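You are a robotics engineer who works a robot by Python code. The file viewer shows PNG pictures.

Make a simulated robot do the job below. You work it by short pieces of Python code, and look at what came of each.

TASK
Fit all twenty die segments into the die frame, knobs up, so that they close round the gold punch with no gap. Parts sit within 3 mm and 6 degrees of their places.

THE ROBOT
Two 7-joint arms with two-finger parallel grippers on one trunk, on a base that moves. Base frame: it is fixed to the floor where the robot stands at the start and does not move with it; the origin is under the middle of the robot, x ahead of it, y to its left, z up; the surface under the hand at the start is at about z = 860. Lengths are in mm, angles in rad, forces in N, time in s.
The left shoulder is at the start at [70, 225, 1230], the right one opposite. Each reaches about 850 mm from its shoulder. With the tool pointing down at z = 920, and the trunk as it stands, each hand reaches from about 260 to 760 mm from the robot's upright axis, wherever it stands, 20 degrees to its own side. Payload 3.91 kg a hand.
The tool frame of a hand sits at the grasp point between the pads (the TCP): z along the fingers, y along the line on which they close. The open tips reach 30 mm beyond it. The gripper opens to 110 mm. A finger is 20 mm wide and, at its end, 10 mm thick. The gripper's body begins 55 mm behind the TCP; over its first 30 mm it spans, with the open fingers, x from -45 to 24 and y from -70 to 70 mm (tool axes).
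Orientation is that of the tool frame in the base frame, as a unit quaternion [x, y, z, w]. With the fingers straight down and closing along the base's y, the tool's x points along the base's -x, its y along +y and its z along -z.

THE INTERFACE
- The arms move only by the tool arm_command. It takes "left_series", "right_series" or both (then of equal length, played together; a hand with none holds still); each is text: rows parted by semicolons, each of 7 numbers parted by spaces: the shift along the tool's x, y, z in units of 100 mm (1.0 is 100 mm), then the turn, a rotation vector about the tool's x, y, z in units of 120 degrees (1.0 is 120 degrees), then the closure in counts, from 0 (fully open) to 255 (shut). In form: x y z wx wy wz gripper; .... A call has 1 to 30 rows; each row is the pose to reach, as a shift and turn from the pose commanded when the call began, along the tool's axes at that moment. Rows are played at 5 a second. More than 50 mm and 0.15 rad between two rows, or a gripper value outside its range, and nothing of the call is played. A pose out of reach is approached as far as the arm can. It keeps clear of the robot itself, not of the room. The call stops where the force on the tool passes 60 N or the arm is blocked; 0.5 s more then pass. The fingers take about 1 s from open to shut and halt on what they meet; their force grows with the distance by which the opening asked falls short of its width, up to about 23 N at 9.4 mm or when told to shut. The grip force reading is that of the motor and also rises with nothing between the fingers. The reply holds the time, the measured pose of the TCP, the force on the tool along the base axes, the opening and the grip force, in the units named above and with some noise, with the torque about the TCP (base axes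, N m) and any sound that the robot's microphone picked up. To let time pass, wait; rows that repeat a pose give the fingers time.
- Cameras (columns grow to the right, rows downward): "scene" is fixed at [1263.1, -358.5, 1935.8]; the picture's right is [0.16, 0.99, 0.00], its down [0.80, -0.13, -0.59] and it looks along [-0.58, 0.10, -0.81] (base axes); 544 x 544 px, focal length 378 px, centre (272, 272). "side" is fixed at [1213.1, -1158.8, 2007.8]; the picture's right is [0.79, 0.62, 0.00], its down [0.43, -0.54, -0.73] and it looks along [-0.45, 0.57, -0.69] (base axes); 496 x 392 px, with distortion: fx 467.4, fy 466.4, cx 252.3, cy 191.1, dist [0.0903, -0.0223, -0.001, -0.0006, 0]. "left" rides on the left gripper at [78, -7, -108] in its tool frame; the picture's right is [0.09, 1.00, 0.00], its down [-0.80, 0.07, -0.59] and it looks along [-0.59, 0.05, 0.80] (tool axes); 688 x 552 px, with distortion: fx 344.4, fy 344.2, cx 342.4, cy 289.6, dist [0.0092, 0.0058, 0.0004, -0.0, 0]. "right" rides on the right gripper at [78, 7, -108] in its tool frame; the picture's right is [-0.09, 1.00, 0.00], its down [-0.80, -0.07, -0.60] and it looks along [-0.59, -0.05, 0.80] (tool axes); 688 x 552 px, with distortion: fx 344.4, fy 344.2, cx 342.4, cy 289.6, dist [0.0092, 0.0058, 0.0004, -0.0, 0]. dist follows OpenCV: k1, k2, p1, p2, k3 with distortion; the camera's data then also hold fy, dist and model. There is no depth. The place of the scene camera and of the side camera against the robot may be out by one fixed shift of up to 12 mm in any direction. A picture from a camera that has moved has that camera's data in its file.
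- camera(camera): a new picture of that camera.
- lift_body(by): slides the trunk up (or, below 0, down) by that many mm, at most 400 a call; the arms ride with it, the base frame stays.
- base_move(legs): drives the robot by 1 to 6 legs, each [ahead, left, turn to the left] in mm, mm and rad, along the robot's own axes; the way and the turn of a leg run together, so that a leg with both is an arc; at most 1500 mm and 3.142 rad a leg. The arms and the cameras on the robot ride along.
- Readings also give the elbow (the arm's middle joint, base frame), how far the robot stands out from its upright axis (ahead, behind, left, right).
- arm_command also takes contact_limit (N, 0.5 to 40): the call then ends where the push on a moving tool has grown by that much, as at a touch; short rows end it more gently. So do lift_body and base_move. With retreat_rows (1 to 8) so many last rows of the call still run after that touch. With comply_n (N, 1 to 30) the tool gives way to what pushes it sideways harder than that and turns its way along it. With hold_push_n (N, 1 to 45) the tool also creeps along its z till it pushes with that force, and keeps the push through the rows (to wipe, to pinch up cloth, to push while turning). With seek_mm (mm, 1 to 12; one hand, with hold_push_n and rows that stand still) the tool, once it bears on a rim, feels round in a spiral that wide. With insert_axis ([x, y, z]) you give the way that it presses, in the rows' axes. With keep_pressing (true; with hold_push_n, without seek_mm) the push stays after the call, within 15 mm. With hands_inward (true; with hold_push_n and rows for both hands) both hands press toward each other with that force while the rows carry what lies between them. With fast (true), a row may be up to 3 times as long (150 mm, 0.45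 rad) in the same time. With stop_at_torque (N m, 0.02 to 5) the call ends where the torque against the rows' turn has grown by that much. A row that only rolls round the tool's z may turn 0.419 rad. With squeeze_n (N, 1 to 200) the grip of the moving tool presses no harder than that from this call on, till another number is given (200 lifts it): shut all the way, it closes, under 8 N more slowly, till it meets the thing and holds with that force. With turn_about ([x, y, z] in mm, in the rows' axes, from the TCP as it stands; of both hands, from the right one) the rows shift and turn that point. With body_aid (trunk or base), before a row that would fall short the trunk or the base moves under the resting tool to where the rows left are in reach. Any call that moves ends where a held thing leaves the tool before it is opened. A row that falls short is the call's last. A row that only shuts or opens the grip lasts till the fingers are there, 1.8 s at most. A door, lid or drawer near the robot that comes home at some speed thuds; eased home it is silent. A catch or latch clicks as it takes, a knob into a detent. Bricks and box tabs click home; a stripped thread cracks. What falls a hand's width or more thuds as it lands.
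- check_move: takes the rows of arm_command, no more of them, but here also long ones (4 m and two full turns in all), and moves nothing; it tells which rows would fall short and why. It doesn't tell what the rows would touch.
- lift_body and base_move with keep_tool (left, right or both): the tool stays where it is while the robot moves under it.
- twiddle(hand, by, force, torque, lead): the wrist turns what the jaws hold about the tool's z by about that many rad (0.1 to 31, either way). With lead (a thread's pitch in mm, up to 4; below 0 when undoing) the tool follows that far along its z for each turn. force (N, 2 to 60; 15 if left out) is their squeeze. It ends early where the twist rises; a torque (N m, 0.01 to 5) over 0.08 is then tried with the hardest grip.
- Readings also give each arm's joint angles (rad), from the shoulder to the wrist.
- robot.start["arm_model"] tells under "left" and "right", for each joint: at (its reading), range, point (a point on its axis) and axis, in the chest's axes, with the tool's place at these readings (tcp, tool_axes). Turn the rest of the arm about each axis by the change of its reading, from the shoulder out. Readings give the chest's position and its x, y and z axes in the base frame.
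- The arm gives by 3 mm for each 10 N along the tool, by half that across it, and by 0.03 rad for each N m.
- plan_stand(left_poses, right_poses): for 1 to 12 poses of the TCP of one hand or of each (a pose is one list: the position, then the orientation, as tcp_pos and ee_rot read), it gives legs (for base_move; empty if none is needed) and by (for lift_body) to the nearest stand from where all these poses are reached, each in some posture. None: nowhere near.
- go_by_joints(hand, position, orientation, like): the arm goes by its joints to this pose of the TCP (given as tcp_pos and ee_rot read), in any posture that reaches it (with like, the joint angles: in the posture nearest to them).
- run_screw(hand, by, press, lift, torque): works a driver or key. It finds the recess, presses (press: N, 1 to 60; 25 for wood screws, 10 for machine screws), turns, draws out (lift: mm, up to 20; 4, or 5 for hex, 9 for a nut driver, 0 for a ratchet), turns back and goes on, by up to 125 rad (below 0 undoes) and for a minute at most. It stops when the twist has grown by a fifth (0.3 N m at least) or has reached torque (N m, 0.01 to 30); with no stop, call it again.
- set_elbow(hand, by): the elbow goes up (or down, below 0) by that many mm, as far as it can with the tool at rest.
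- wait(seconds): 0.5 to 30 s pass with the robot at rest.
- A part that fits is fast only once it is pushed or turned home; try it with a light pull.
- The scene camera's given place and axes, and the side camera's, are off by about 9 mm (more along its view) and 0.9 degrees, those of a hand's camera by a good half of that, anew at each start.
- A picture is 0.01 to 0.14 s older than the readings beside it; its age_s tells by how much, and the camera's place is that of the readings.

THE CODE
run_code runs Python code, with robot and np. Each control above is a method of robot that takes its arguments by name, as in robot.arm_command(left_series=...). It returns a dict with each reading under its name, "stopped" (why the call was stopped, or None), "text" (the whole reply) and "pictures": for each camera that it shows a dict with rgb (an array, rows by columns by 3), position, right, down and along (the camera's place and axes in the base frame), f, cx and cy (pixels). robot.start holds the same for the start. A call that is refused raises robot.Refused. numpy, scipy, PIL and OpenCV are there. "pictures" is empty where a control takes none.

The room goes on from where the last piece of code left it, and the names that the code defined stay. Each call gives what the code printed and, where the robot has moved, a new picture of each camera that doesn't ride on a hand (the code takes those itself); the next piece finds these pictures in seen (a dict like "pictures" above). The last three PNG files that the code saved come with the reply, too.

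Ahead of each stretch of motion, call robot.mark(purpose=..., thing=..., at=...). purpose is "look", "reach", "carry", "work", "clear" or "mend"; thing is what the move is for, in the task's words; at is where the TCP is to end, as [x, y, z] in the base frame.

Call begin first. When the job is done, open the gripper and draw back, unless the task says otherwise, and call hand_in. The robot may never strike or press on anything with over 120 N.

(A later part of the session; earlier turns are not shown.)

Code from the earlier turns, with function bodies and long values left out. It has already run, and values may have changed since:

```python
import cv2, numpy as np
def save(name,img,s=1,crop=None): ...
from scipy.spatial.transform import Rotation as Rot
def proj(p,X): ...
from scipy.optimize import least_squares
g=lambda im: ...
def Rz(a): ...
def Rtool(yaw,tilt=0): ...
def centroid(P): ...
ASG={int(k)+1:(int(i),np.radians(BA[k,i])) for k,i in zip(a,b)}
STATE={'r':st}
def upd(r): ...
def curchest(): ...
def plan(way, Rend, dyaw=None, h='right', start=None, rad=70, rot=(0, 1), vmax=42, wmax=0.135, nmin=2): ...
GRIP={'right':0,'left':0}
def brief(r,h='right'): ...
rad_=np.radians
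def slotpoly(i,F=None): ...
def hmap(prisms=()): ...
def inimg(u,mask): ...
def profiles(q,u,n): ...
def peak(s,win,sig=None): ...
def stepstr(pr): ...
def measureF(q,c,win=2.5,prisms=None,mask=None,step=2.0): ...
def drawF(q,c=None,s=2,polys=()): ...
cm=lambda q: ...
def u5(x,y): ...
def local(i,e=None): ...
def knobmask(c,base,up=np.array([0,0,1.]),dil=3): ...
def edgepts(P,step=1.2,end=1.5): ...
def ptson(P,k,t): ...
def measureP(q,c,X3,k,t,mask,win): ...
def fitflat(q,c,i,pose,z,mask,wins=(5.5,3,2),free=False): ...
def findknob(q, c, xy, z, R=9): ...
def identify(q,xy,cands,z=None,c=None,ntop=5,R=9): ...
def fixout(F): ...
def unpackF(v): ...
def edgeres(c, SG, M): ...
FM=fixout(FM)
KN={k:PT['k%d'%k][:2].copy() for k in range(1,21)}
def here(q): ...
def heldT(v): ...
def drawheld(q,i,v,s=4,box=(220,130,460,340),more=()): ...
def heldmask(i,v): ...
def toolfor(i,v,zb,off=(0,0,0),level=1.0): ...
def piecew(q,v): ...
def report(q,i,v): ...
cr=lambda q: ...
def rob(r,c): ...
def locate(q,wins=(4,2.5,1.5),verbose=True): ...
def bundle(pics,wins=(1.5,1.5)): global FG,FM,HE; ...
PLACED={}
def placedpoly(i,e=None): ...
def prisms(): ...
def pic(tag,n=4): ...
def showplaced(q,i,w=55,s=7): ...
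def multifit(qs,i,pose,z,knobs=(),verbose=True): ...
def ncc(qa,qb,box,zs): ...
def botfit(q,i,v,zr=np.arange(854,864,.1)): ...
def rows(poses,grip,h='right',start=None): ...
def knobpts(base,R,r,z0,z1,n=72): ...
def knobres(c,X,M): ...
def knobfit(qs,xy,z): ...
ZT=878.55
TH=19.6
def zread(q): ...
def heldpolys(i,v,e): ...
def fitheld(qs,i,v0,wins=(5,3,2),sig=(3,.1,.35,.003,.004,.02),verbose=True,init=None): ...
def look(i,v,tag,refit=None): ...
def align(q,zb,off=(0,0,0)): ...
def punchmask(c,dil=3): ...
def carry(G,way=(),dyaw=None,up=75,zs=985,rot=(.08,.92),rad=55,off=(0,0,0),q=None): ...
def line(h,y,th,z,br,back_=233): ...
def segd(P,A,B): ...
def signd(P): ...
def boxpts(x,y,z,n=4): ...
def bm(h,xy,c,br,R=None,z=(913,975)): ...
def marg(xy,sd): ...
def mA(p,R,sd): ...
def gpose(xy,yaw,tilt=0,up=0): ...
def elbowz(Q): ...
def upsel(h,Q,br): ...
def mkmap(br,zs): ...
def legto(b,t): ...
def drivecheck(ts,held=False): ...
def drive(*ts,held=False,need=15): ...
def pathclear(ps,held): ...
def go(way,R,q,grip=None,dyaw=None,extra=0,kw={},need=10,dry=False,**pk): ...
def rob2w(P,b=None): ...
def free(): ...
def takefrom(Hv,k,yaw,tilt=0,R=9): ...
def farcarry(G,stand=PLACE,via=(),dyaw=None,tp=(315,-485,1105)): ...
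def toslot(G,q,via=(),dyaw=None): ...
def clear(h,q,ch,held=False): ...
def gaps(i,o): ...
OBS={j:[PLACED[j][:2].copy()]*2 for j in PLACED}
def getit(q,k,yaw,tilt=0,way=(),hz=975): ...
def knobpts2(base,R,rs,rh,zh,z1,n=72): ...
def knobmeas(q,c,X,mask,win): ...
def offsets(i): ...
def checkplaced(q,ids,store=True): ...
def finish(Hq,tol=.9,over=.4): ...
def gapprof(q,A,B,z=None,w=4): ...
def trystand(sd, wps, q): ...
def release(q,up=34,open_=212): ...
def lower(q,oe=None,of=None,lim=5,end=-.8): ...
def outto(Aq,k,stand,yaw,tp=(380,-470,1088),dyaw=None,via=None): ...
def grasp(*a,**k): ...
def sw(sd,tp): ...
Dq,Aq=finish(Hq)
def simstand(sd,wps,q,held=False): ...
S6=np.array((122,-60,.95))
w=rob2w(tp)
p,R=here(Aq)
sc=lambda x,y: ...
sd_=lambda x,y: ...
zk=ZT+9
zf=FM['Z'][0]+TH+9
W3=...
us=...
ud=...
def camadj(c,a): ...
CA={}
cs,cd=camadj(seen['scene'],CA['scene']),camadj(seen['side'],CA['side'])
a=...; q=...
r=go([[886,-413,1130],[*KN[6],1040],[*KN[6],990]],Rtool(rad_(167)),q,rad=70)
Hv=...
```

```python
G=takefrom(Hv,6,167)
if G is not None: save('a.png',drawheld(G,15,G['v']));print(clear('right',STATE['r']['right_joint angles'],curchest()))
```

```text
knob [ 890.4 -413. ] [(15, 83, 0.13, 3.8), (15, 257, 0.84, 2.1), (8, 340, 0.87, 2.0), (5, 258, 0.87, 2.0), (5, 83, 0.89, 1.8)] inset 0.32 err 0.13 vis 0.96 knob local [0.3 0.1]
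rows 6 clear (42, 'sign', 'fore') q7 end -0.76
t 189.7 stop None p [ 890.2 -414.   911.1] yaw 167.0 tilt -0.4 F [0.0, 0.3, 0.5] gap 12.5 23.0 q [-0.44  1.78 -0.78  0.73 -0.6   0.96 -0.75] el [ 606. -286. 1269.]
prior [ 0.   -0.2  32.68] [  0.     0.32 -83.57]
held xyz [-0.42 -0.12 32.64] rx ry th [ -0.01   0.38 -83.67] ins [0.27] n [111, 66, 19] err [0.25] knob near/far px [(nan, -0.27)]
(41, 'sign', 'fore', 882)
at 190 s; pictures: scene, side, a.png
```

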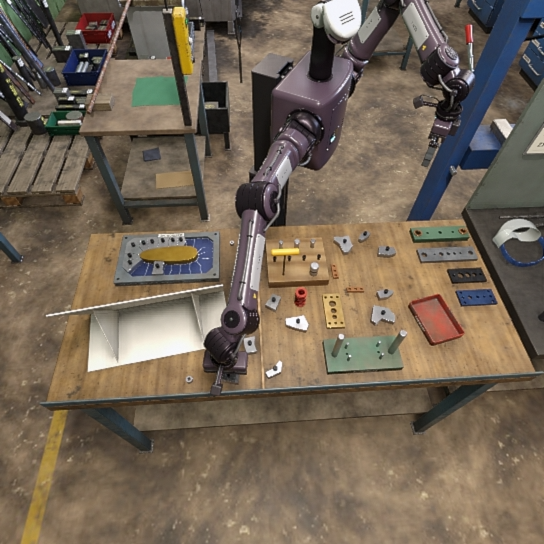

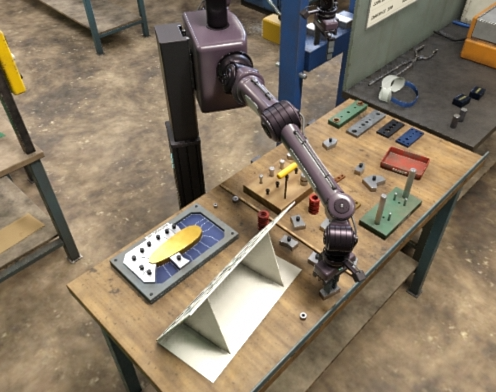

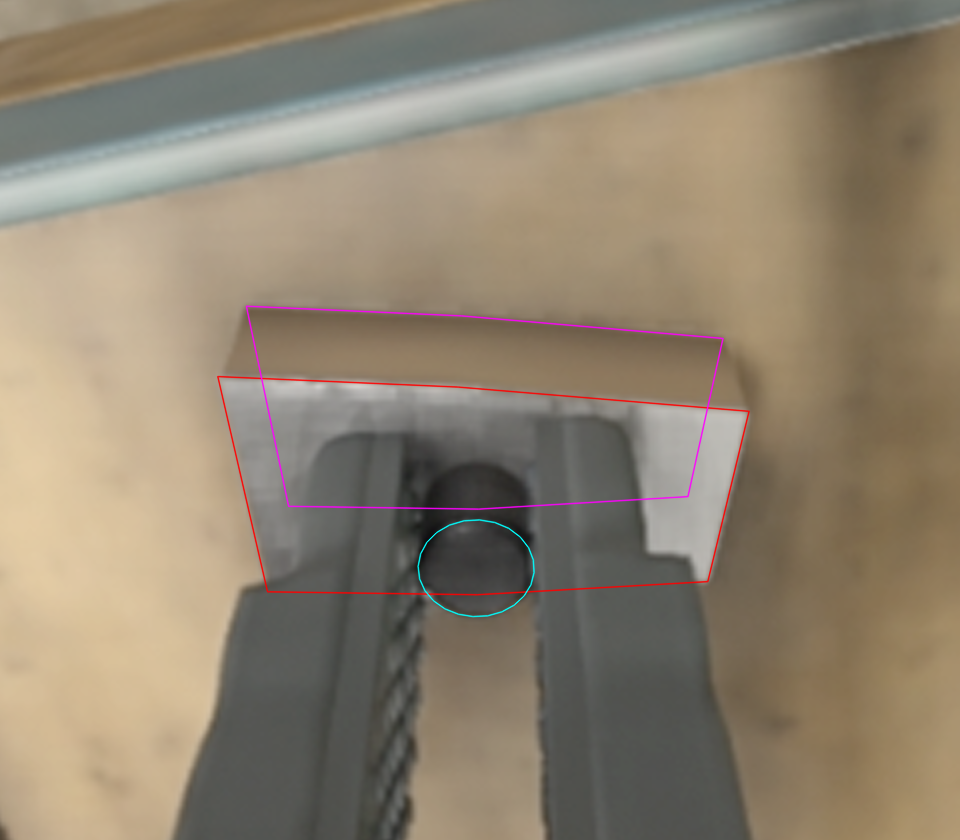

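```python
for sd in [(135,25,.42),(137,35,.5),(130,35,.35)]:
    sd=np.array(sd,float);s0=sw(sd,(130,-795,1228))+[130]
    print(sd,np.round(s0))
    for nm,W in [('15',[s0,(490,-636,1100,90),(481,-636,925,84)]),('k8',[s0,(481,-636,960,84),(548,-470,1000,120),(600,-330,1005,150),(685,-268,1008,190),(756,-186,990,220),(756,-186,913,220)]),('16',[s0,(477,-670,925,110)]),('12',[s0,(494,-554,925,84)]),('11',[s0,(497,-521,925,84)]),('13',[s0,(489,-580,925,84)]),('k5',[s0,(548,-470,1000,150),(620,-310,1005,200),(804,-320,1000,270,-12),(804,-343,913,270,-12)]),('5',[s0,(387,-500,925,84)])]:
        print('  ',nm,trystand(sd,W,G)[:70],simstand(sd,W,G))
print(slotpoly(16).round(1))
```

```text
[135.    25.     0.42] [ 578. -648. 1228.  130.]
   15 ok ([((160, 'sign', 'hand'), 0), ((96, 'sign', 'hand'), 0)], array([ 0.95,  2.13, -1.72,  1.27, -0.98,  0.49, -0.21]))
   k8 ok ([((112, 'sign', 'hand'), 0), ((68, 'sign', 'hand'), 0), ((30, 'T', 'hand'), 0), ((25, 'sign', 'hand'), 0), ((50, 'T', 'hand'), 0), ((35, 'spr2', 'hand'), 0)], array([-0.92,  2.19,  0.38,  1.57, -0.93,  0.36, -1.34]))
   16 ok ([((100, 'sign', 'hand'), 0)], array([ 0.84,  2.05, -1.77,  1.11, -0.88,  0.64, -0.67]))
   12 ok ([((81, 'sign', 'hand'), 0)], array([ 0.98,  2.24, -1.64,  1.62, -1.01,  0.33, -0.01]))
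   11 ok ([((78, 'sign', 'hand'), 0)], array([ 0.98,  2.27, -1.61,  1.75, -1.01,  0.27,  0.07]))
   13 ok ([((87, 'sign', 'hand'), 0)], array([ 0.98,  2.22, -1.66,  1.52, -1.  ,  0.37, -0.08]))
   k5 ok ([((72, 'sign', 'hand'), 0), ((28, 'sign', 'hand'), 0), ((1, 'sign', 'hand'), 0), ((36, 'sign', 'j6'), 0)], array([-0.98,  2.32,  0.01,  1.24, -0.76,  0.54, -2.36]))
   5 ok ([((160, 'sign', 'hand'), 0)], array([ 0.72,  2.54, -1.81,  2.03, -0.61,  0.3 ,  0.09]))
[137.   35.    0.5] [ 632. -600. 1228.  130.]
   15 ok ([((117, 'sign', 'hand'), 0), ((96, 'sign', 'hand'), 0)], array([ 1.07,  2.18, -1.85,  1.16, -1.02,  0.52, -0.31]))
   k8 ok ([((110, 'sign', 'hand'), 0), ((68, 'sign', 'hand'), 0), ((30, 'T', 'hand'), 0), ((25, 'sign', 'hand'), 0), ((50, 'T', 'hand'), 0), ((35, 'spr2', 'hand'), 0)], array([-0.77,  2.  ,  0.29,  1.61, -1.03,  0.29, -1.43]))
   16 ok ([((100, 'sign', 'hand'), 0)], array([ 0.97,  2.08, -1.95,  0.99, -0.88,  0.71, -0.74]))
   12 ok ([((81, 'sign', 'hand'), 0)], array([ 1.07,  2.32, -1.74,  1.55, -1.02,  0.35, -0.1 ]))
   11 ok ([((78, 'sign', 'hand'), 0)], array([ 1.07,  2.36, -1.72,  1.68, -1.03,  0.29, -0.02]))
   13 ok ([((87, 'sign', 'hand'), 0)], array([ 1.07,  2.29, -1.77,  1.44, -1.02,  0.39, -0.17]))
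   k5 ok ([((72, 'sign', 'hand'), 0), ((28, 'sign', 'hand'), 0), ((1, 'sign', 'hand'), 0), ((36, 'sign', 'j6'), 0)], array([-0.84,  2.19, -0.09,  1.27, -0.8 ,  0.49, -2.44]))
   5 ok ([((117, 'sign', 'hand'), 0)], array([ 0.56,  2.53, -1.96,  1.98, -0.34,  0.39,  0.14]))
[130.    35.     0.35] [ 525. -667. 1228.  130.]
   15 ok ([((173, 'sign', 'hand'), 0), ((96, 'sign', 'hand'), 0)], array([ 0.8 ,  2.04, -1.59,  1.24, -0.97,  0.52, -0.18]))
   k8 ok ([((112, 'sign', 'hand'), 0), ((68, 'sign', 'hand'), 0), ((30, 'T', 'hand'), 0), ((25, 'sign', 'hand'), 0), ((50, 'T', 'hand'), 0), ((35, 'spr2', 'hand'), 0)], array([-1.  ,  2.31,  0.42,  1.49, -0.89,  0.42, -1.33]))
   16 ok ([((100, 'sign', 'hand'), 0)], array([ 0.68,  1.96, -1.6 ,  1.07, -0.88,  0.66, -0.65]))
   12 ok ([((81, 'sign', 'hand'), 0)], array([ 0.87,  2.14, -1.52,  1.59, -1.  ,  0.35,  0.01]))
   11 ok ([((78, 'sign', 'hand'), 0)], array([ 0.88,  2.17, -1.5 ,  1.71, -1.  ,  0.29,  0.1 ]))
   13 ok ([((87, 'sign', 'hand'), 0)], array([ 0.86,  2.12, -1.55,  1.49, -0.99,  0.39, -0.05]))
   k5 ok ([((72, 'sign', 'hand'), 0), ((28, 'sign', 'hand'), 0), ((1, 'sign', 'hand'), 0), ((35, 'sign', 'j6'), 0)], array([-1.07,  2.45,  0.01,  1.16, -0.66,  0.63, -2.3 ]))
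   5 ok ([((175, 'sign', 'hand'), 0)], array([ 1.07,  2.49, -1.72,  1.98, -1.  ,  0.19, -0.03]))
[[ 449.5 -641.1]
 [ 480.6 -650.4]
 [ 506.2 -656.8]
 [ 502.4 -692.7]
 [ 486.8 -705.3]
 [ 462.6 -683.5]
 [ 440.9 -658.8]]
at 190 s; pictures: scene, side
```

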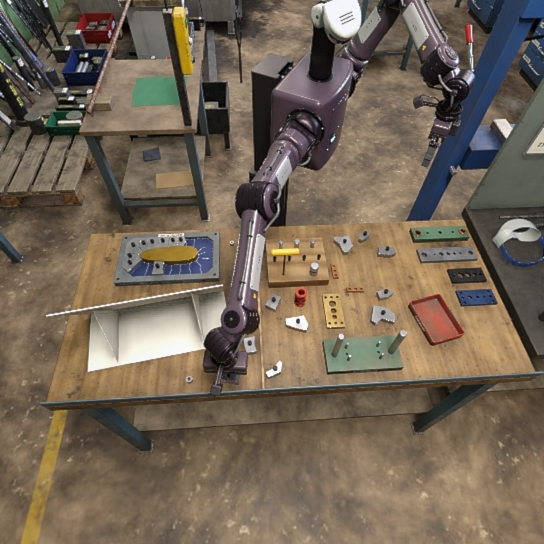

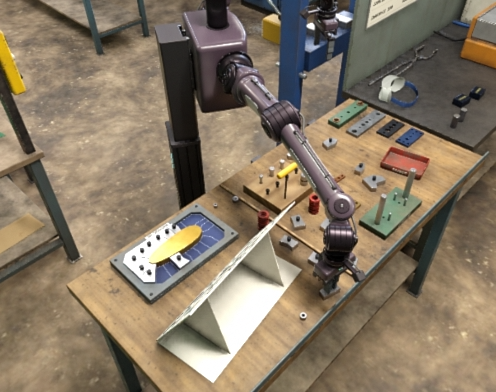

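```python
M2=np.array((132,32,.38))
i,v=15,G['v'];p,R=here(G);robot.mark(purpose='carry',thing='die segment',at=toolfor(i,v,FM['Z'][0])[0].round(1).tolist())
w=rob2w((135,-800,1230));print(w)
r=go([p+[0,0,40],np.r_[p[:2]+[-3,0],1100],w],Rz(rad_(-30))@R,G,rot=(.25,1),rad=90,need=25)
if r is not None:
    pic('lifted',1);q=drive(M2,held=True,need=40)
    if q is not None:
        Hq=carry(G,way=[],up=0,zs=1060,rot=(0,.85),rad=90,q=q)
        if Hq is not None: save('a.png',drawheld(Hq,15,Hq['v'])); offsets(15)
```

```text
[ 853.50372096 -422.86446016 1230.        ]
rows 10 clear (48, 'sign', 'fore') q7 end -0.64
t 192.2 stop None p [ 854.5 -422.  1232. ] yaw 136.8 tilt 0.0 F [0.5, -0.5, -2.6] gap 12.5 22.6 q [-0.27  2.27 -1.23  0.66 -1.    1.58 -0.65] el [ 573. -235. 1397.]
drive clearance {'left': (181, 'screen', 'hand', 1170), 'right': (54, 'sign', 'held', 1177)} edge 235
t 194.4 stop None p [ 556.8 -658.3 1233.5] yaw 104.7 tilt 0.1 F [-0.2, -0.8, -2.4] gap 12.5 22.9 q [-0.27  2.27 -1.23  0.66 -1.    1.58 -0.66] el [ 418. -352. 1403.]
[130.6, 34.7, 0.381]
rows 9 clear (86, 'sign', 'held') q7 end -0.26
t 197.0 stop None p [ 482.3 -639.6  954.4] yaw 83.7 tilt -0.4 F [0.0, 0.3, -2.1] gap 12.5 22.3 q [ 0.77  2.11 -1.55  1.24 -1.01  0.57 -0.2 ] el [ 289. -431. 1329.]
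frame d [ 0.    0.38 -0.06] [-0.3 -1.8  0.9] sd [0.07 0.08 0.1 ] n [39, 28, 74, 19, 96] err 0.28
held xyz [-0.4  -0.07 32.71] rx ry th [ -0.02   0.38 -83.6 ] ins [0.28 0.39] n [112, 66, 19] err [0.24, 0.42] knob near/far px [(nan, -0.42), (nan, 0.2)]
held xyz [-0.37 -0.06 32.79] rx ry th [ -0.01   0.33 -83.45] ins [0.38] n [111, 62, 18] err [0.42] knob near/far px [(nan, 0.02)]
off top [ 0.85 -1.79] bottom [ 0.87 -1.82] zb 902.83 rot [-0.1  -0.05  0.18]
entry [ 0.74 -0.59] 0.02 {14: 1.99, 'rim': 0.24, 'punch': 1.74}
final [0.14 0.19] -0.01 {14: 1.36, 'rim': 0.93, 'punch': 0.93}
at 197 s; pictures: scene, side, a.png
```

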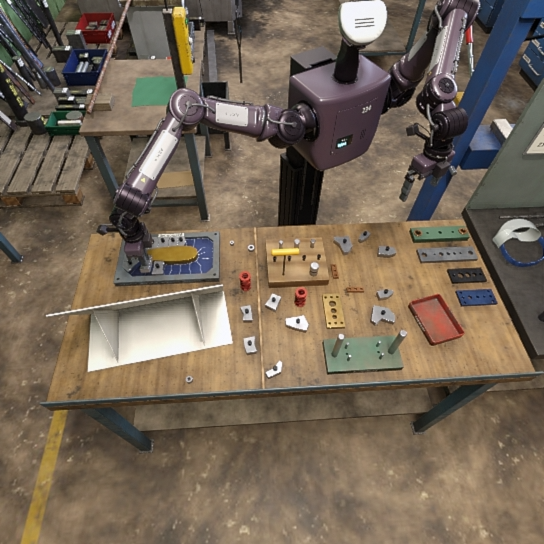

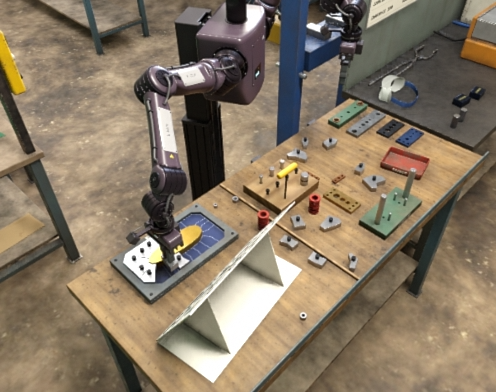

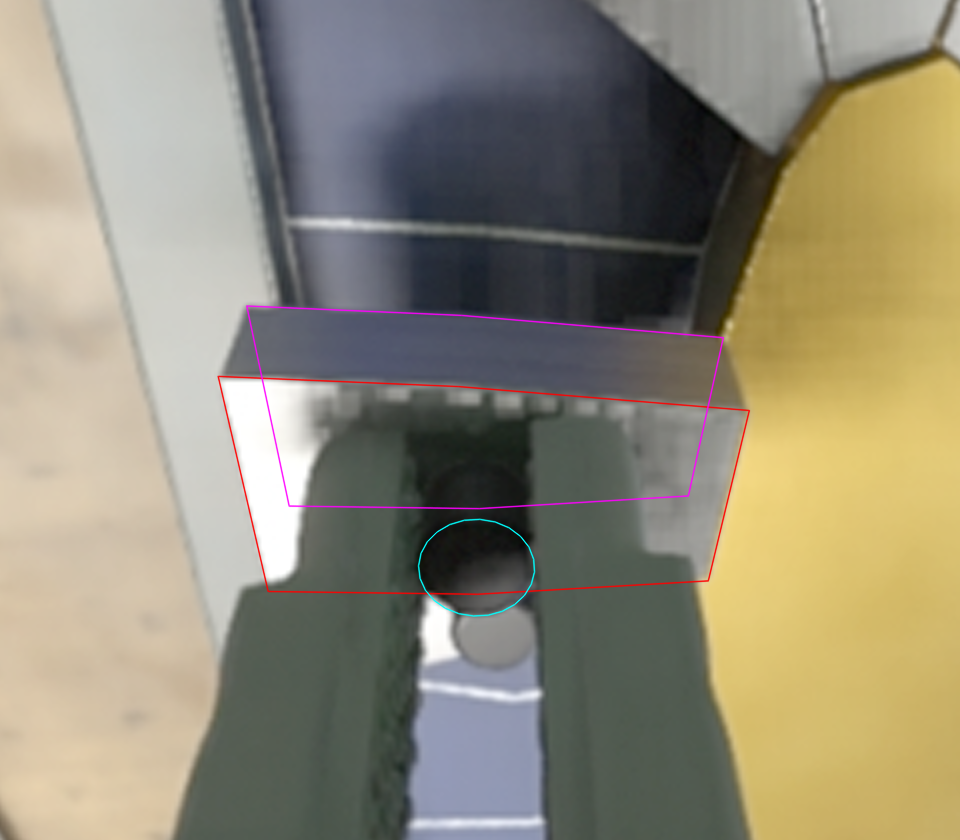

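```python
def fin2(Hq,oe,of,want=None,tol=.9):
    i=Hq['slot'];oe=np.r_[oe,0][:3];of=np.r_[of,0][:3];want=of[:2] if want is None else np.array(want);Dq=lower(Hq,oe,of)
    if Dq['seated'] and np.linalg.norm(Dq['offf']-want)<tol:
        Aq=release(Dq);save('a.png',np.hstack([showplaced(Aq,i),cv2.resize(g(Aq['rgb'][110:330,230:450]),(770,770),interpolation=cv2.INTER_CUBIC)]));return Dq,Aq
    save('a.png',drawheld(Dq,i,Dq['v'],7,(250,150,440,310)));print('NOT RELEASED');return Dq,None
Dq,Aq=fin2(Hq,(.7,-.6),(.1,1.1),(.1,.8))
```

```text
t 200.2 stop stopped in row 12 (right hand): the force on the tool changed by as much as was asked; the commanded pose now lies on the row's line, as far along as the tool got p [ 481.2 -637.3  923.4] yaw 83.7 tilt -0.4 F [1.2, -0.7, -1.2] gap 12.5 22.8 q [ 0.82  2.07 -1.64  1.24 -0.94  0.55 -0.16] el [ 294. -435. 1315.]
frame d [-0.74 -1.3   1.02] [-0.7 -0.9  0.5] sd [0.06 0.07 0.09] n [16, 23, 59, 16, 70] err 0.28
off top [0.43 1.57] bottom [0.49 1.54] zb 871.42 rot [-0.08 -0.16  0.27]
if on the floor: off [0.49 1.84] dz 0.46 True
NOT RELEASED
at 200 s; pictures: scene, side, a.png
```

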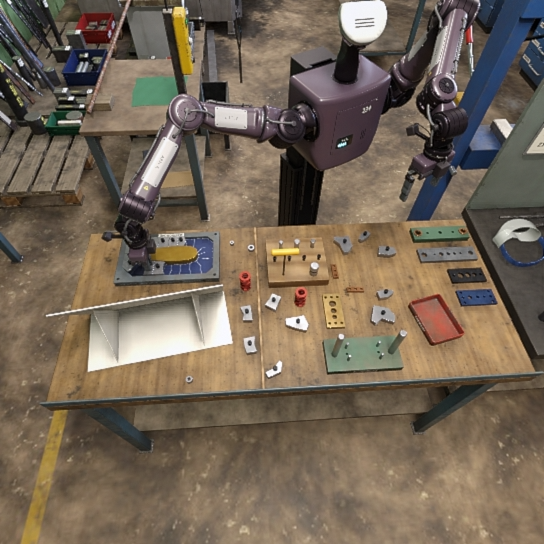

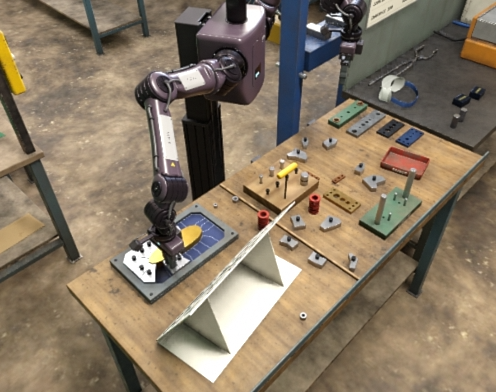

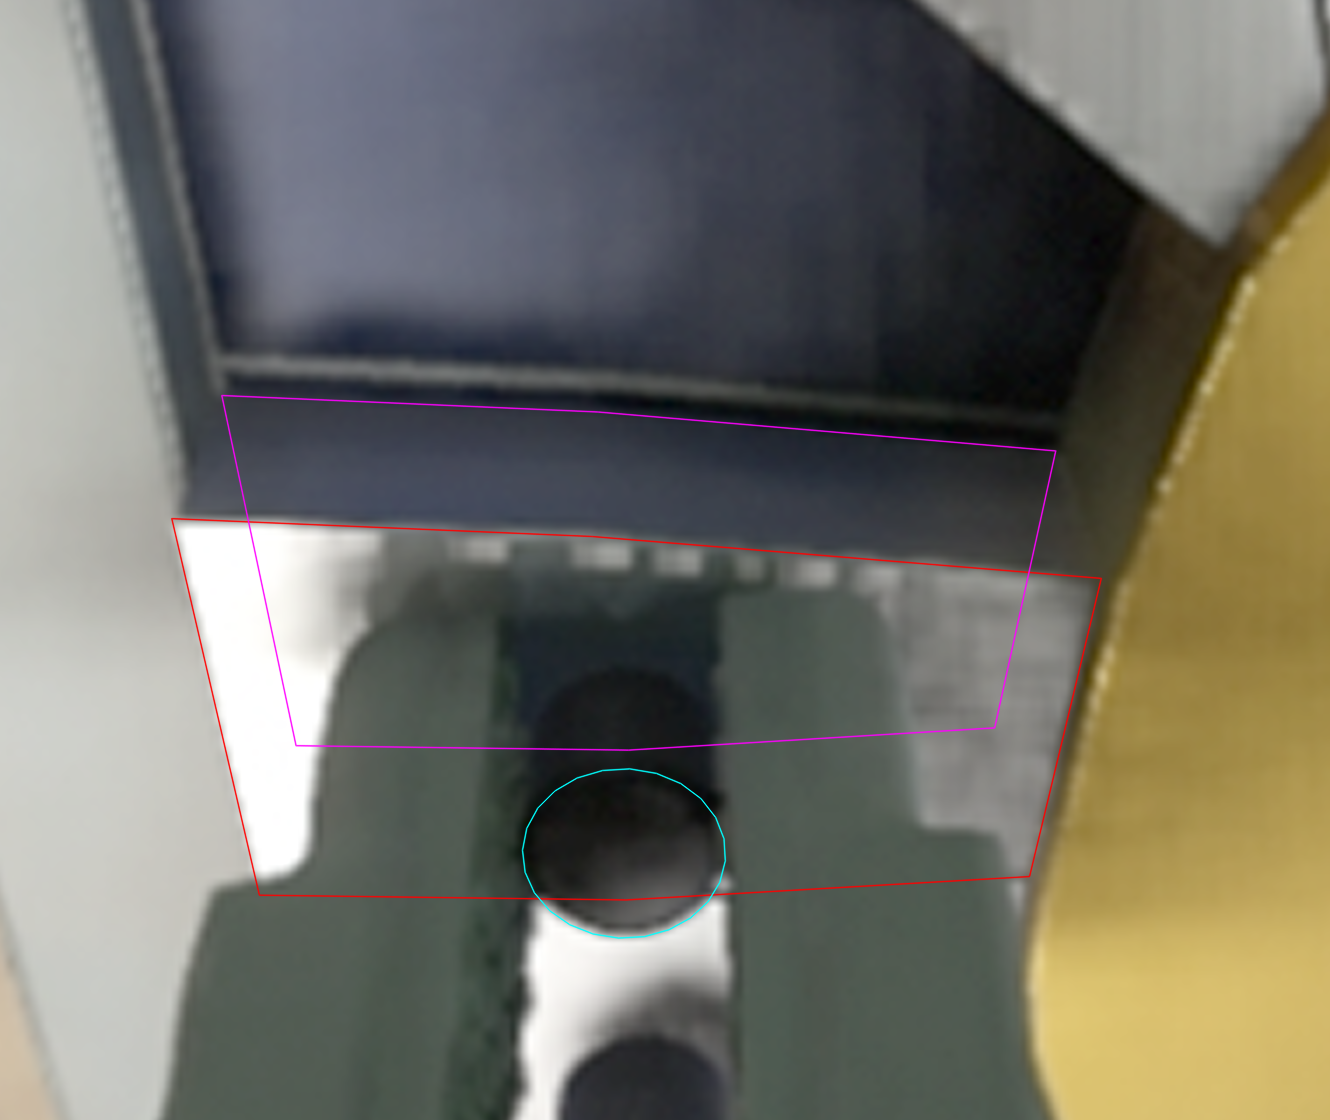

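```python
def release(q,up=34,open_=212,pre=None):
    i=q['slot'];p,R=here(q);robot.mark(purpose='clear',thing='die segment',at=(p+[0,0,up]).round(1).tolist());o=np.r_[q['offf'],q['rep'][2][2]];p1=p if pre is None else p+pre
    ps=[(p1,R)]+[(p1+[0,0,z],R) for z in (5,17,29,up)];gs=[open_]*5
    if pre is not None: ps=[(p1,R)]+ps;gs=[255]+gs;o[:2]+=pre[:2]
    r=upd(robot.arm_command(right_series=rows(ps,np.array(gs),start=(p,R))));GRIP['right']=open_;brief(r);PLACED[i]=o;OBS[i]=[o[:2].copy()]*(2 if pre is None else 1)
    q2=pic('after%d'%i);locate(q2);checkplaced(q2,[i]);checkplaced(q2,[j for j in((i-1)%20,(i+1)%20) if j in PLACED],store=False)
    for L,j in((i,(i-1)%20),((i+1)%20,(i+1)%20)):
        if j in PLACED: print('seam',L,gapprof(q2,FM['OUT'][L],FM['KI'][L],w=3),gapprof(q2,FM['KI'][L],FM['IN'][L],w=3))
    save('a.png',np.hstack([showplaced(q2,i),cv2.resize(g(q2['rgb'][110:330,230:450]),(770,770),interpolation=cv2.INTER_CUBIC)]))
    return q2
Aq=release(Dq,pre=np.array([-.25,-.75,.1]))
```

```text
t 202.1 stop None p [ 481.5 -637.1  958.4] yaw 83.7 tilt -0.4 F [0.0, -0.4, 0.1] gap 18.2 0.1 q [ 0.76  2.12 -1.54  1.26 -1.    0.58 -0.19] el [ 288. -430. 1330.]
frame d [-0.29  0.4   1.65] [ 0.  -0.9  1.1] sd [0.08 0.11 0.1 ] n [24, 27, 87, 17, 98] err 0.24
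placed 15 knob [0.31 1.46] n 43 e 0.18 | outline [0.33 1.59] turn 0.23 err 0.20 vis 0.57 -> [0.28 1.31]
placed 14 knob [0.3  1.67] n 45 e 0.12 | outline [2.03 1.58] turn -0.37 err 0.33 vis 0.14 -> [0.12 0.6 ]
seam 15 None None
at 202 s; pictures: scene, side, a.png
```

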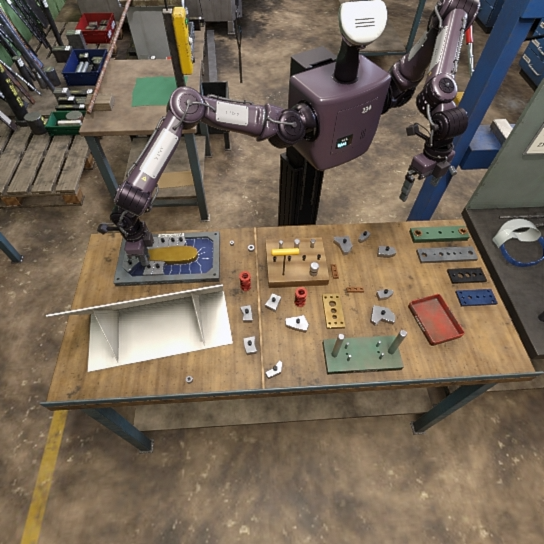

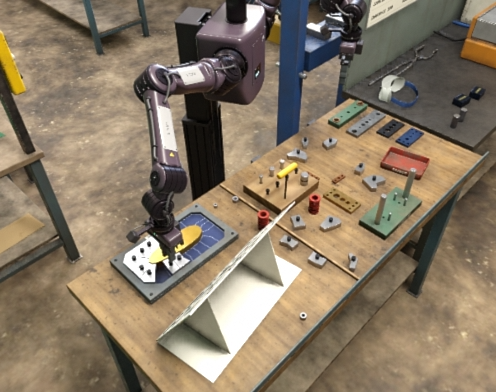

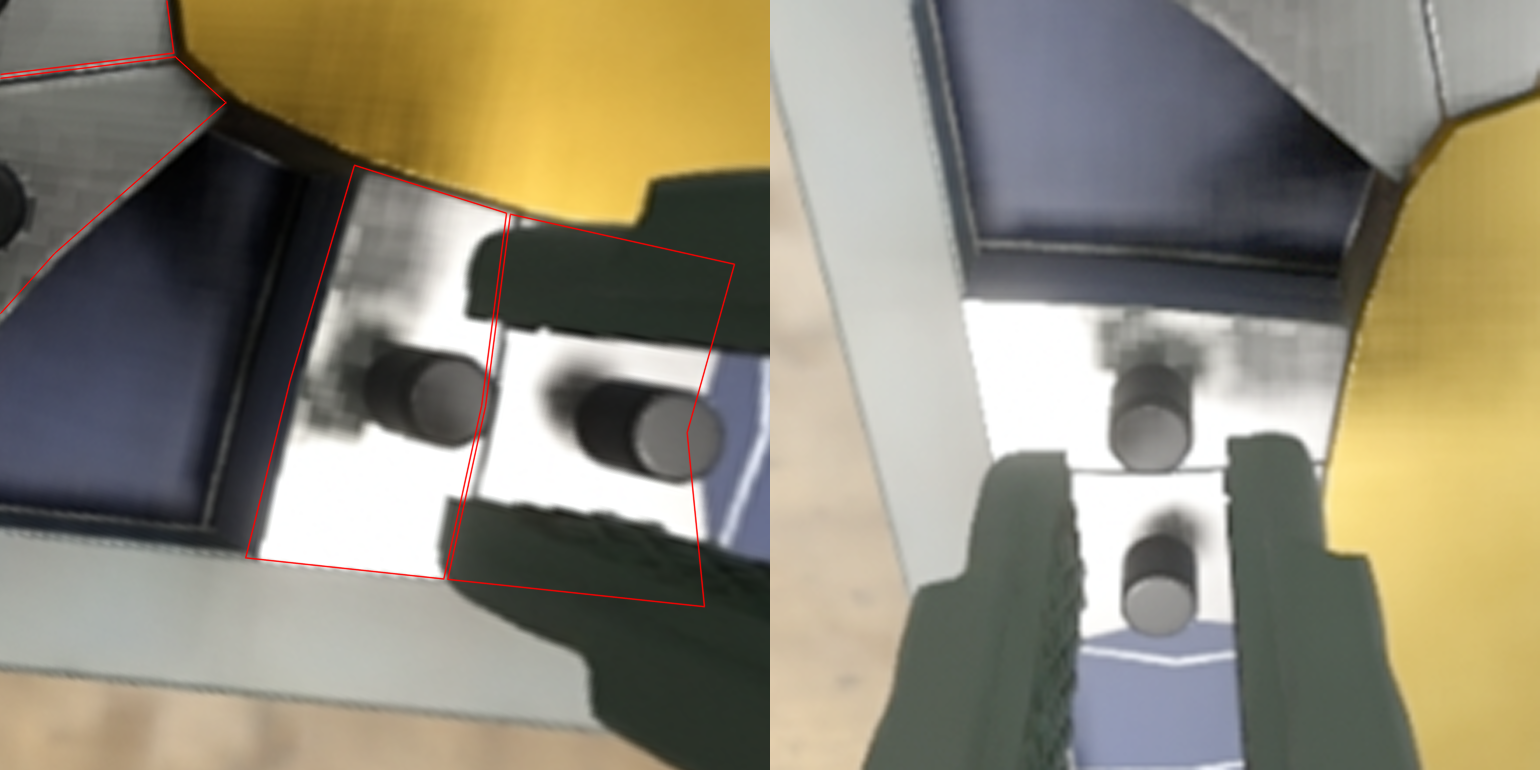

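```python
PLACED[14]=np.array([.25,1.6,-.003]);OBS[14]=[PLACED[14][:2].copy()];PLACED[15][:2]=(.3,1.45)
def dryrun(way,R,q,held=False,dyaw=None,**pk):
    s=here(q);ps=plan(way,R,dyaw,start=s,**pk);cl,qe=pathclear(ps,held);return len(ps),cl,round(qe[6],2)
p,R=here(Aq)
for way in ([(490,-600,1000),(548,-470,1000),(590,-330,1005),(685,-268,1008),(745,-200,1000)],
            [(490,-600,1000),(530,-470,1010),(600,-320,1010),(685,-262,1008),(745,-200,1000)],
            [(490,-600,1010),(530,-450,1060),(600,-280,1085),(690,-220,1070),(745,-195,1010)],
            [(490,-600,1010),(520,-450,1060),(590,-270,1095),(690,-210,1075),(745,-195,1010)]):
    for rot in ((0,.9),(.05,.6),(.4,1)):
        print(way[2],rot,dryrun(way+[(*KN[8],975)],Rtool(rad_(193)),Aq,rad=70,rot=rot))
```

```text
(590, -330, 1005) (0, 0.9) (17, (27, 'sign', 'hand'), np.float64(-0.94))
(590, -330, 1005) (0.05, 0.6) (22, (29, 'T', 'hand'), np.float64(-0.92))
(590, -330, 1005) (0.4, 1) (21, (23, 'sign', 'hand'), np.float64(-0.92))
(600, -320, 1010) (0, 0.9) (17, (30, 'sign', 'hand'), np.float64(-0.93))
(600, -320, 1010) (0.05, 0.6) (22, (32, 'T', 'hand'), np.float64(-0.91))
(600, -320, 1010) (0.4, 1) (22, (30, 'sign', 'hand'), np.float64(-0.91))
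(600, -280, 1085) (0, 0.9) (18, (29, 'T', 'hand'), np.float64(-0.83))
(600, -280, 1085) (0.05, 0.6) (23, (22, 'T', 'hand'), np.float64(-0.82))
(600, -280, 1085) (0.4, 1) (22, (35, 'T', 'hand'), np.float64(-0.85))
(590, -270, 1095) (0, 0.9) (18, (29, 'T', 'hand'), np.float64(-0.82))
(590, -270, 1095) (0.05, 0.6) (23, (28, 'T', 'hand'), np.float64(-0.81))
(590, -270, 1095) (0.4, 1) (22, (33, 'T', 'hand'), np.float64(-0.84))
at 202 s; pictures: none, as the robot has not moved
```

```python
robot.mark(purpose='reach',thing='die segment',at=[*KN[8].round(1).tolist(),913])
COR=[(530,-470,1010),(600,-320,1010),(685,-262,1008)]
r=go([(488,-610,1000)]+COR+[(748,-197,1005),(*KN[8],975)],Rtool(rad_(193)),Aq,grip=186,rad=70,rot=(0,.9),need=20)
if r is not None:
    Hv=pic('hover8');G=takefrom(Hv,8,193)
    if G is not None: save('a.png',drawheld(G,16,G['v']))
```

```text
rows 17 clear (30, 'sign', 'hand') q7 end -0.93
t 206.5 stop None p [ 757.6 -189.6  977. ] yaw -167.3 tilt 0.0 F [-0.4, 0.2, 0.1] gap 29.2 0.2 q [-0.75  2.3   0.28  1.56 -0.95  0.52 -0.87] el [ 504. -293. 1368.]
knob [ 755.3 -185.8] [(16, 108, 0.13, 4.6), (10, 61, 0.91, 2.0), (10, 93, 1.03, 1.7), (10, 239, 1.1, 1.9), (10, 223, 1.28, 1.6)] inset 0.48 err 0.13 vis 0.91 knob local [-0.  -0.1]
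rows 5 clear (38, 'post1', 'hand') q7 end -0.83
t 209.1 stop None p [ 756.5 -186.6  913.7] yaw -167.1 tilt -0.4 F [0.3, -1.0, -0.3] gap 12.6 22.8 q [-0.92  2.31  0.31  1.52 -0.83  0.45 -0.83] el [ 522. -286. 1338.]
prior [ 0.   -0.2  36.32] [  0.     0.31 -84.94]
held xyz [-0.42 -0.15 36.29] rx ry th [ -0.06   0.26 -84.83] ins [0.33] n [157, 71, 19] err [0.12] knob near/far px [(nan, 0.07)]
at 209 s; pictures: scene, side, a.png
```

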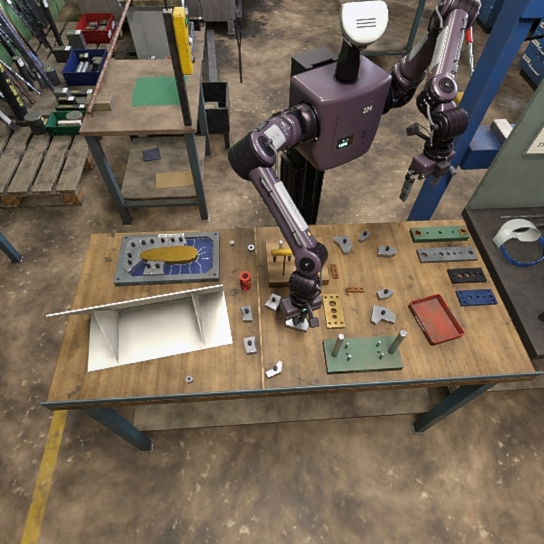

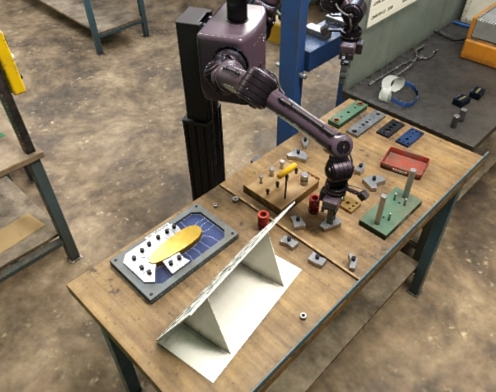

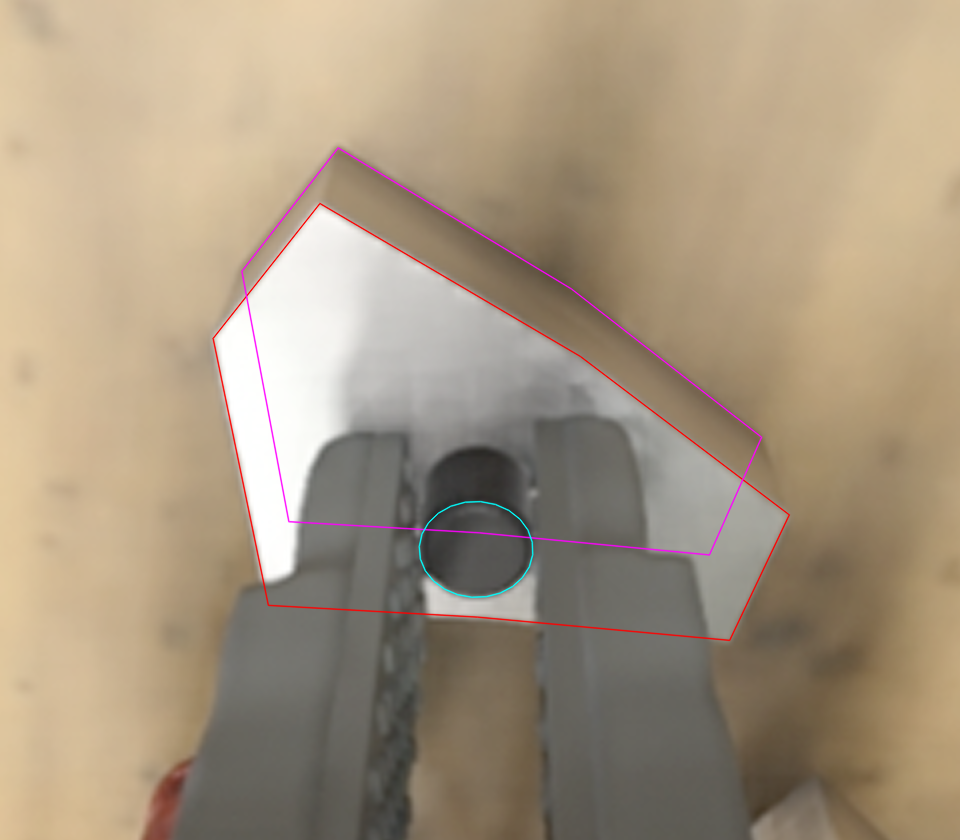

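```python
p,R=here(G)
Hq=carry(G,way=[(750,-195,1012),(685,-262,1012),(600,-320,1012),(528,-470,1010),(490,-610,998)],up=55,zs=985,rot=(.1,.92),rad=60)
if Hq is not None: save('a.png',drawheld(Hq,16,Hq['v'])); checkplaced(Hq,[15,17,18,14],store=False);offsets(16)
```

```text
rows 19 clear (20, 'spr2', 'held') q7 end -0.29
t 213.5 stop None p [ 477.8 -672.6  957.1] yaw 84.9 tilt 0.0 F [0.1, 0.5, -3.9] gap 12.6 23.3 q [ 0.61  2.05 -1.57  1.1  -0.87  0.72 -0.2 ] el [ 317. -431. 1329.]
frame d [-0.48  0.52 -0.45] [ 0.1 -1.   0.6] sd [0.09 0.07 0.12] n [0, 0, 51, 23, 154] err 0.18
held xyz [-0.43 -0.14 36.32] rx ry th [ -0.12   0.19 -84.69] ins [0.33 0.42] n [157, 71, 19] err [0.12, 0.27] knob near/far px [(nan, 0.04), (nan, 0.27)]
held xyz [-0.45 -0.13 36.39] rx ry th [ -0.07   0.22 -84.55] ins [0.41] n [155, 75, 19] err [0.28] knob near/far px [(nan, 0.26)]
off top [ 0.87 -0.65] bottom [ 0.82 -0.72] zb 900.39 rot [-0.2   0.13  0.19]
placed 15 knob [0.75 1.82] n 30 e 0.06 | outline [0.75 1.82] turn 0.25 err 9.00 vis 0.00 -> [0.3  1.45]
placed 17 knob [1.22 0.8 ] n 44 e 0.14 | outline [1.3  0.91] turn 0.03 err 0.20 vis 0.96 -> [0.87 0.31]
placed 18 knob [0.99 0.59] n 44 e 0.10 | outline [0.93 0.71] turn -0.48 err 0.22 vis 0.93 -> [0.54 0.31]
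placed 14 knob [0.71 2.2 ] n 34 e 0.19 | outline [0.71 2.2 ] turn -0.17 err 9.00 vis 0.00 -> [0.25 1.6 ]
entry [0.83 0.55] 0.13 {15: 1.67, 'rim': 0.24, 17: 1.11, 'punch': 1.32}
final [0.37 0.82] -0.01 {15: 1.45, 'rim': 0.77, 17: 0.93, 'punch': 0.82}
at 214 s; pictures: scene, side, a.png
```

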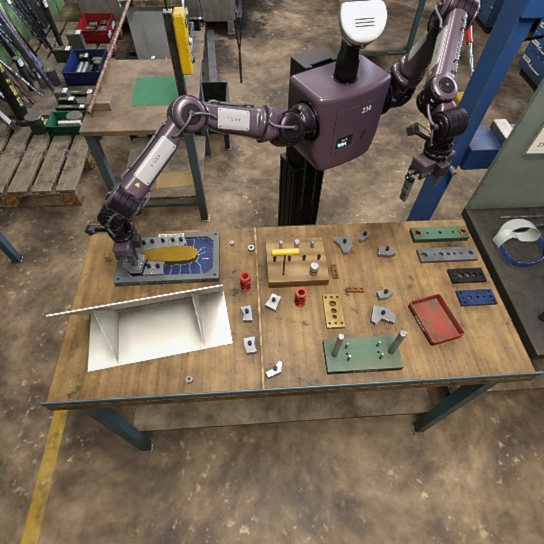

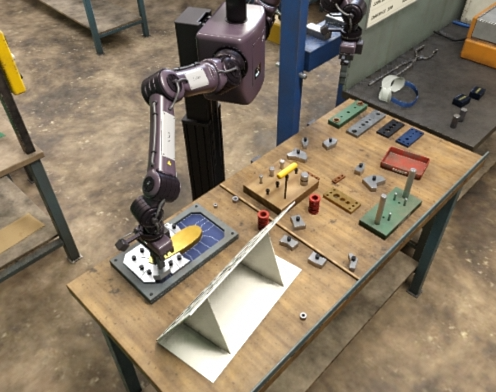

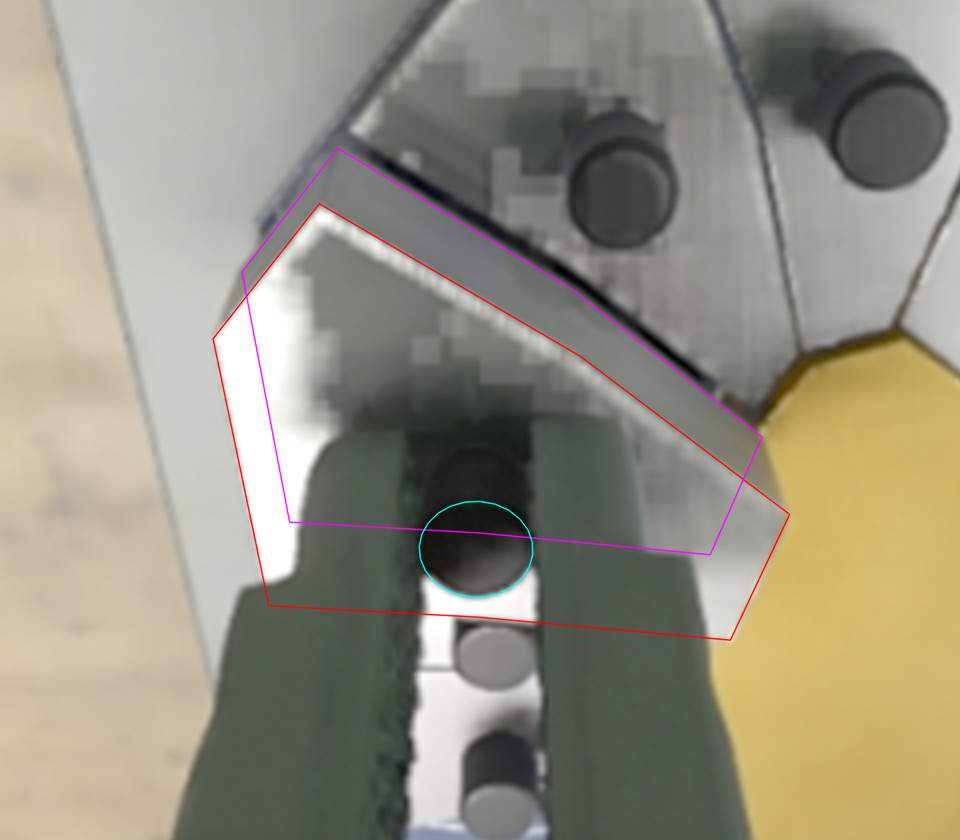

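```python
import io,contextlib
_locate=locate
def knobdev(q,skip=()):
    with contextlib.redirect_stdout(io.StringIO()): res=checkplaced(q,[j for j in PLACED if j not in skip],store=False)
    tp=here(q)[0];o={j:(r[0]-PLACED[j][:2]) for j,r in res.items() if r[1]>=30 and np.linalg.norm(centroid(slotpoly(j))-tp[:2])<85}
    return o
def relocate(q,skip=(),wt=None):
    o=knobdev(q,skip)
    if len(o)<2: print('knobs',{j:v.round(2).tolist() for j,v in o.items()});return
    m=np.median(list(o.values()),0);wt=len(o)/(len(o)+1.5) if wt is None else wt;q['d']=q['d'].copy();q['d'][:2]-=wt*m
    print('knobs',{j:v.round(2).tolist() for j,v in o.items()},'shift',(-wt*m).round(2))
    if 'v' in q and 'slot' in q: q['rep']=report(q,q['slot'],q['v'])
relocate(Hq);print(knobdev(Hq))
def look(i,v,tag,refit=None):
    Hq=pic(tag);Hq['held']=heldmask(i,v);Hq['slot']=i;locate(Hq);relocate(Hq,skip=((i-1)%20,(i+1)%20) if tag.startswith('down') else ())
    if refit is not None: v=fitheld([refit,Hq],i,refit['v0'],wins=(3,2),init=v);v1=fitheld(Hq,i,refit['v0'],wins=(4,2),init=v)
    Hq['v']=v;Hq['rep']=report(Hq,i,v);return Hq
Dq,Aq=fin2(Hq,(1.0,.75),(.3,.55),(.3,.6))
```

```text
knobs {17: [0.36, 0.49], 14: [0.46, 0.6], 18: [0.45, 0.29], 15: [0.45, 0.37]} shift [-0.33 -0.31]
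off top [ 0.54 -0.96] bottom [ 0.5  -1.03] zb 900.39 rot [-0.2   0.13  0.19]
{17: array([0.02803281, 0.1775733 ]), 14: array([0.12753978, 0.29379931]), 18: array([ 0.12471566, -0.02374539]), 15: array([0.12120819, 0.05491706])}
t 216.1 stop None p [ 477.  -670.9  927.6] yaw 84.9 tilt -0.5 F [-1.2, -0.1, -2.9] gap 12.6 23.0 q [ 0.67  2.   -1.66  1.09 -0.81  0.7  -0.17] el [ 319. -435. 1313.]
frame d [0.59 0.15 0.25] [-0.2 -1.4  1. ] sd [0.08 0.05 0.11] n [0, 0, 38, 18, 120] err 0.24
knobs {18: [0.36, 0.25]}
off top [0.82 1.62] bottom [0.9  1.72] zb 870.75 rot [ 0.28 -0.21  0.23]
if on the floor: off [0.8  1.51] dz -0.21 True
NOT RELEASED
at 216 s; pictures: scene, side, a.png
```

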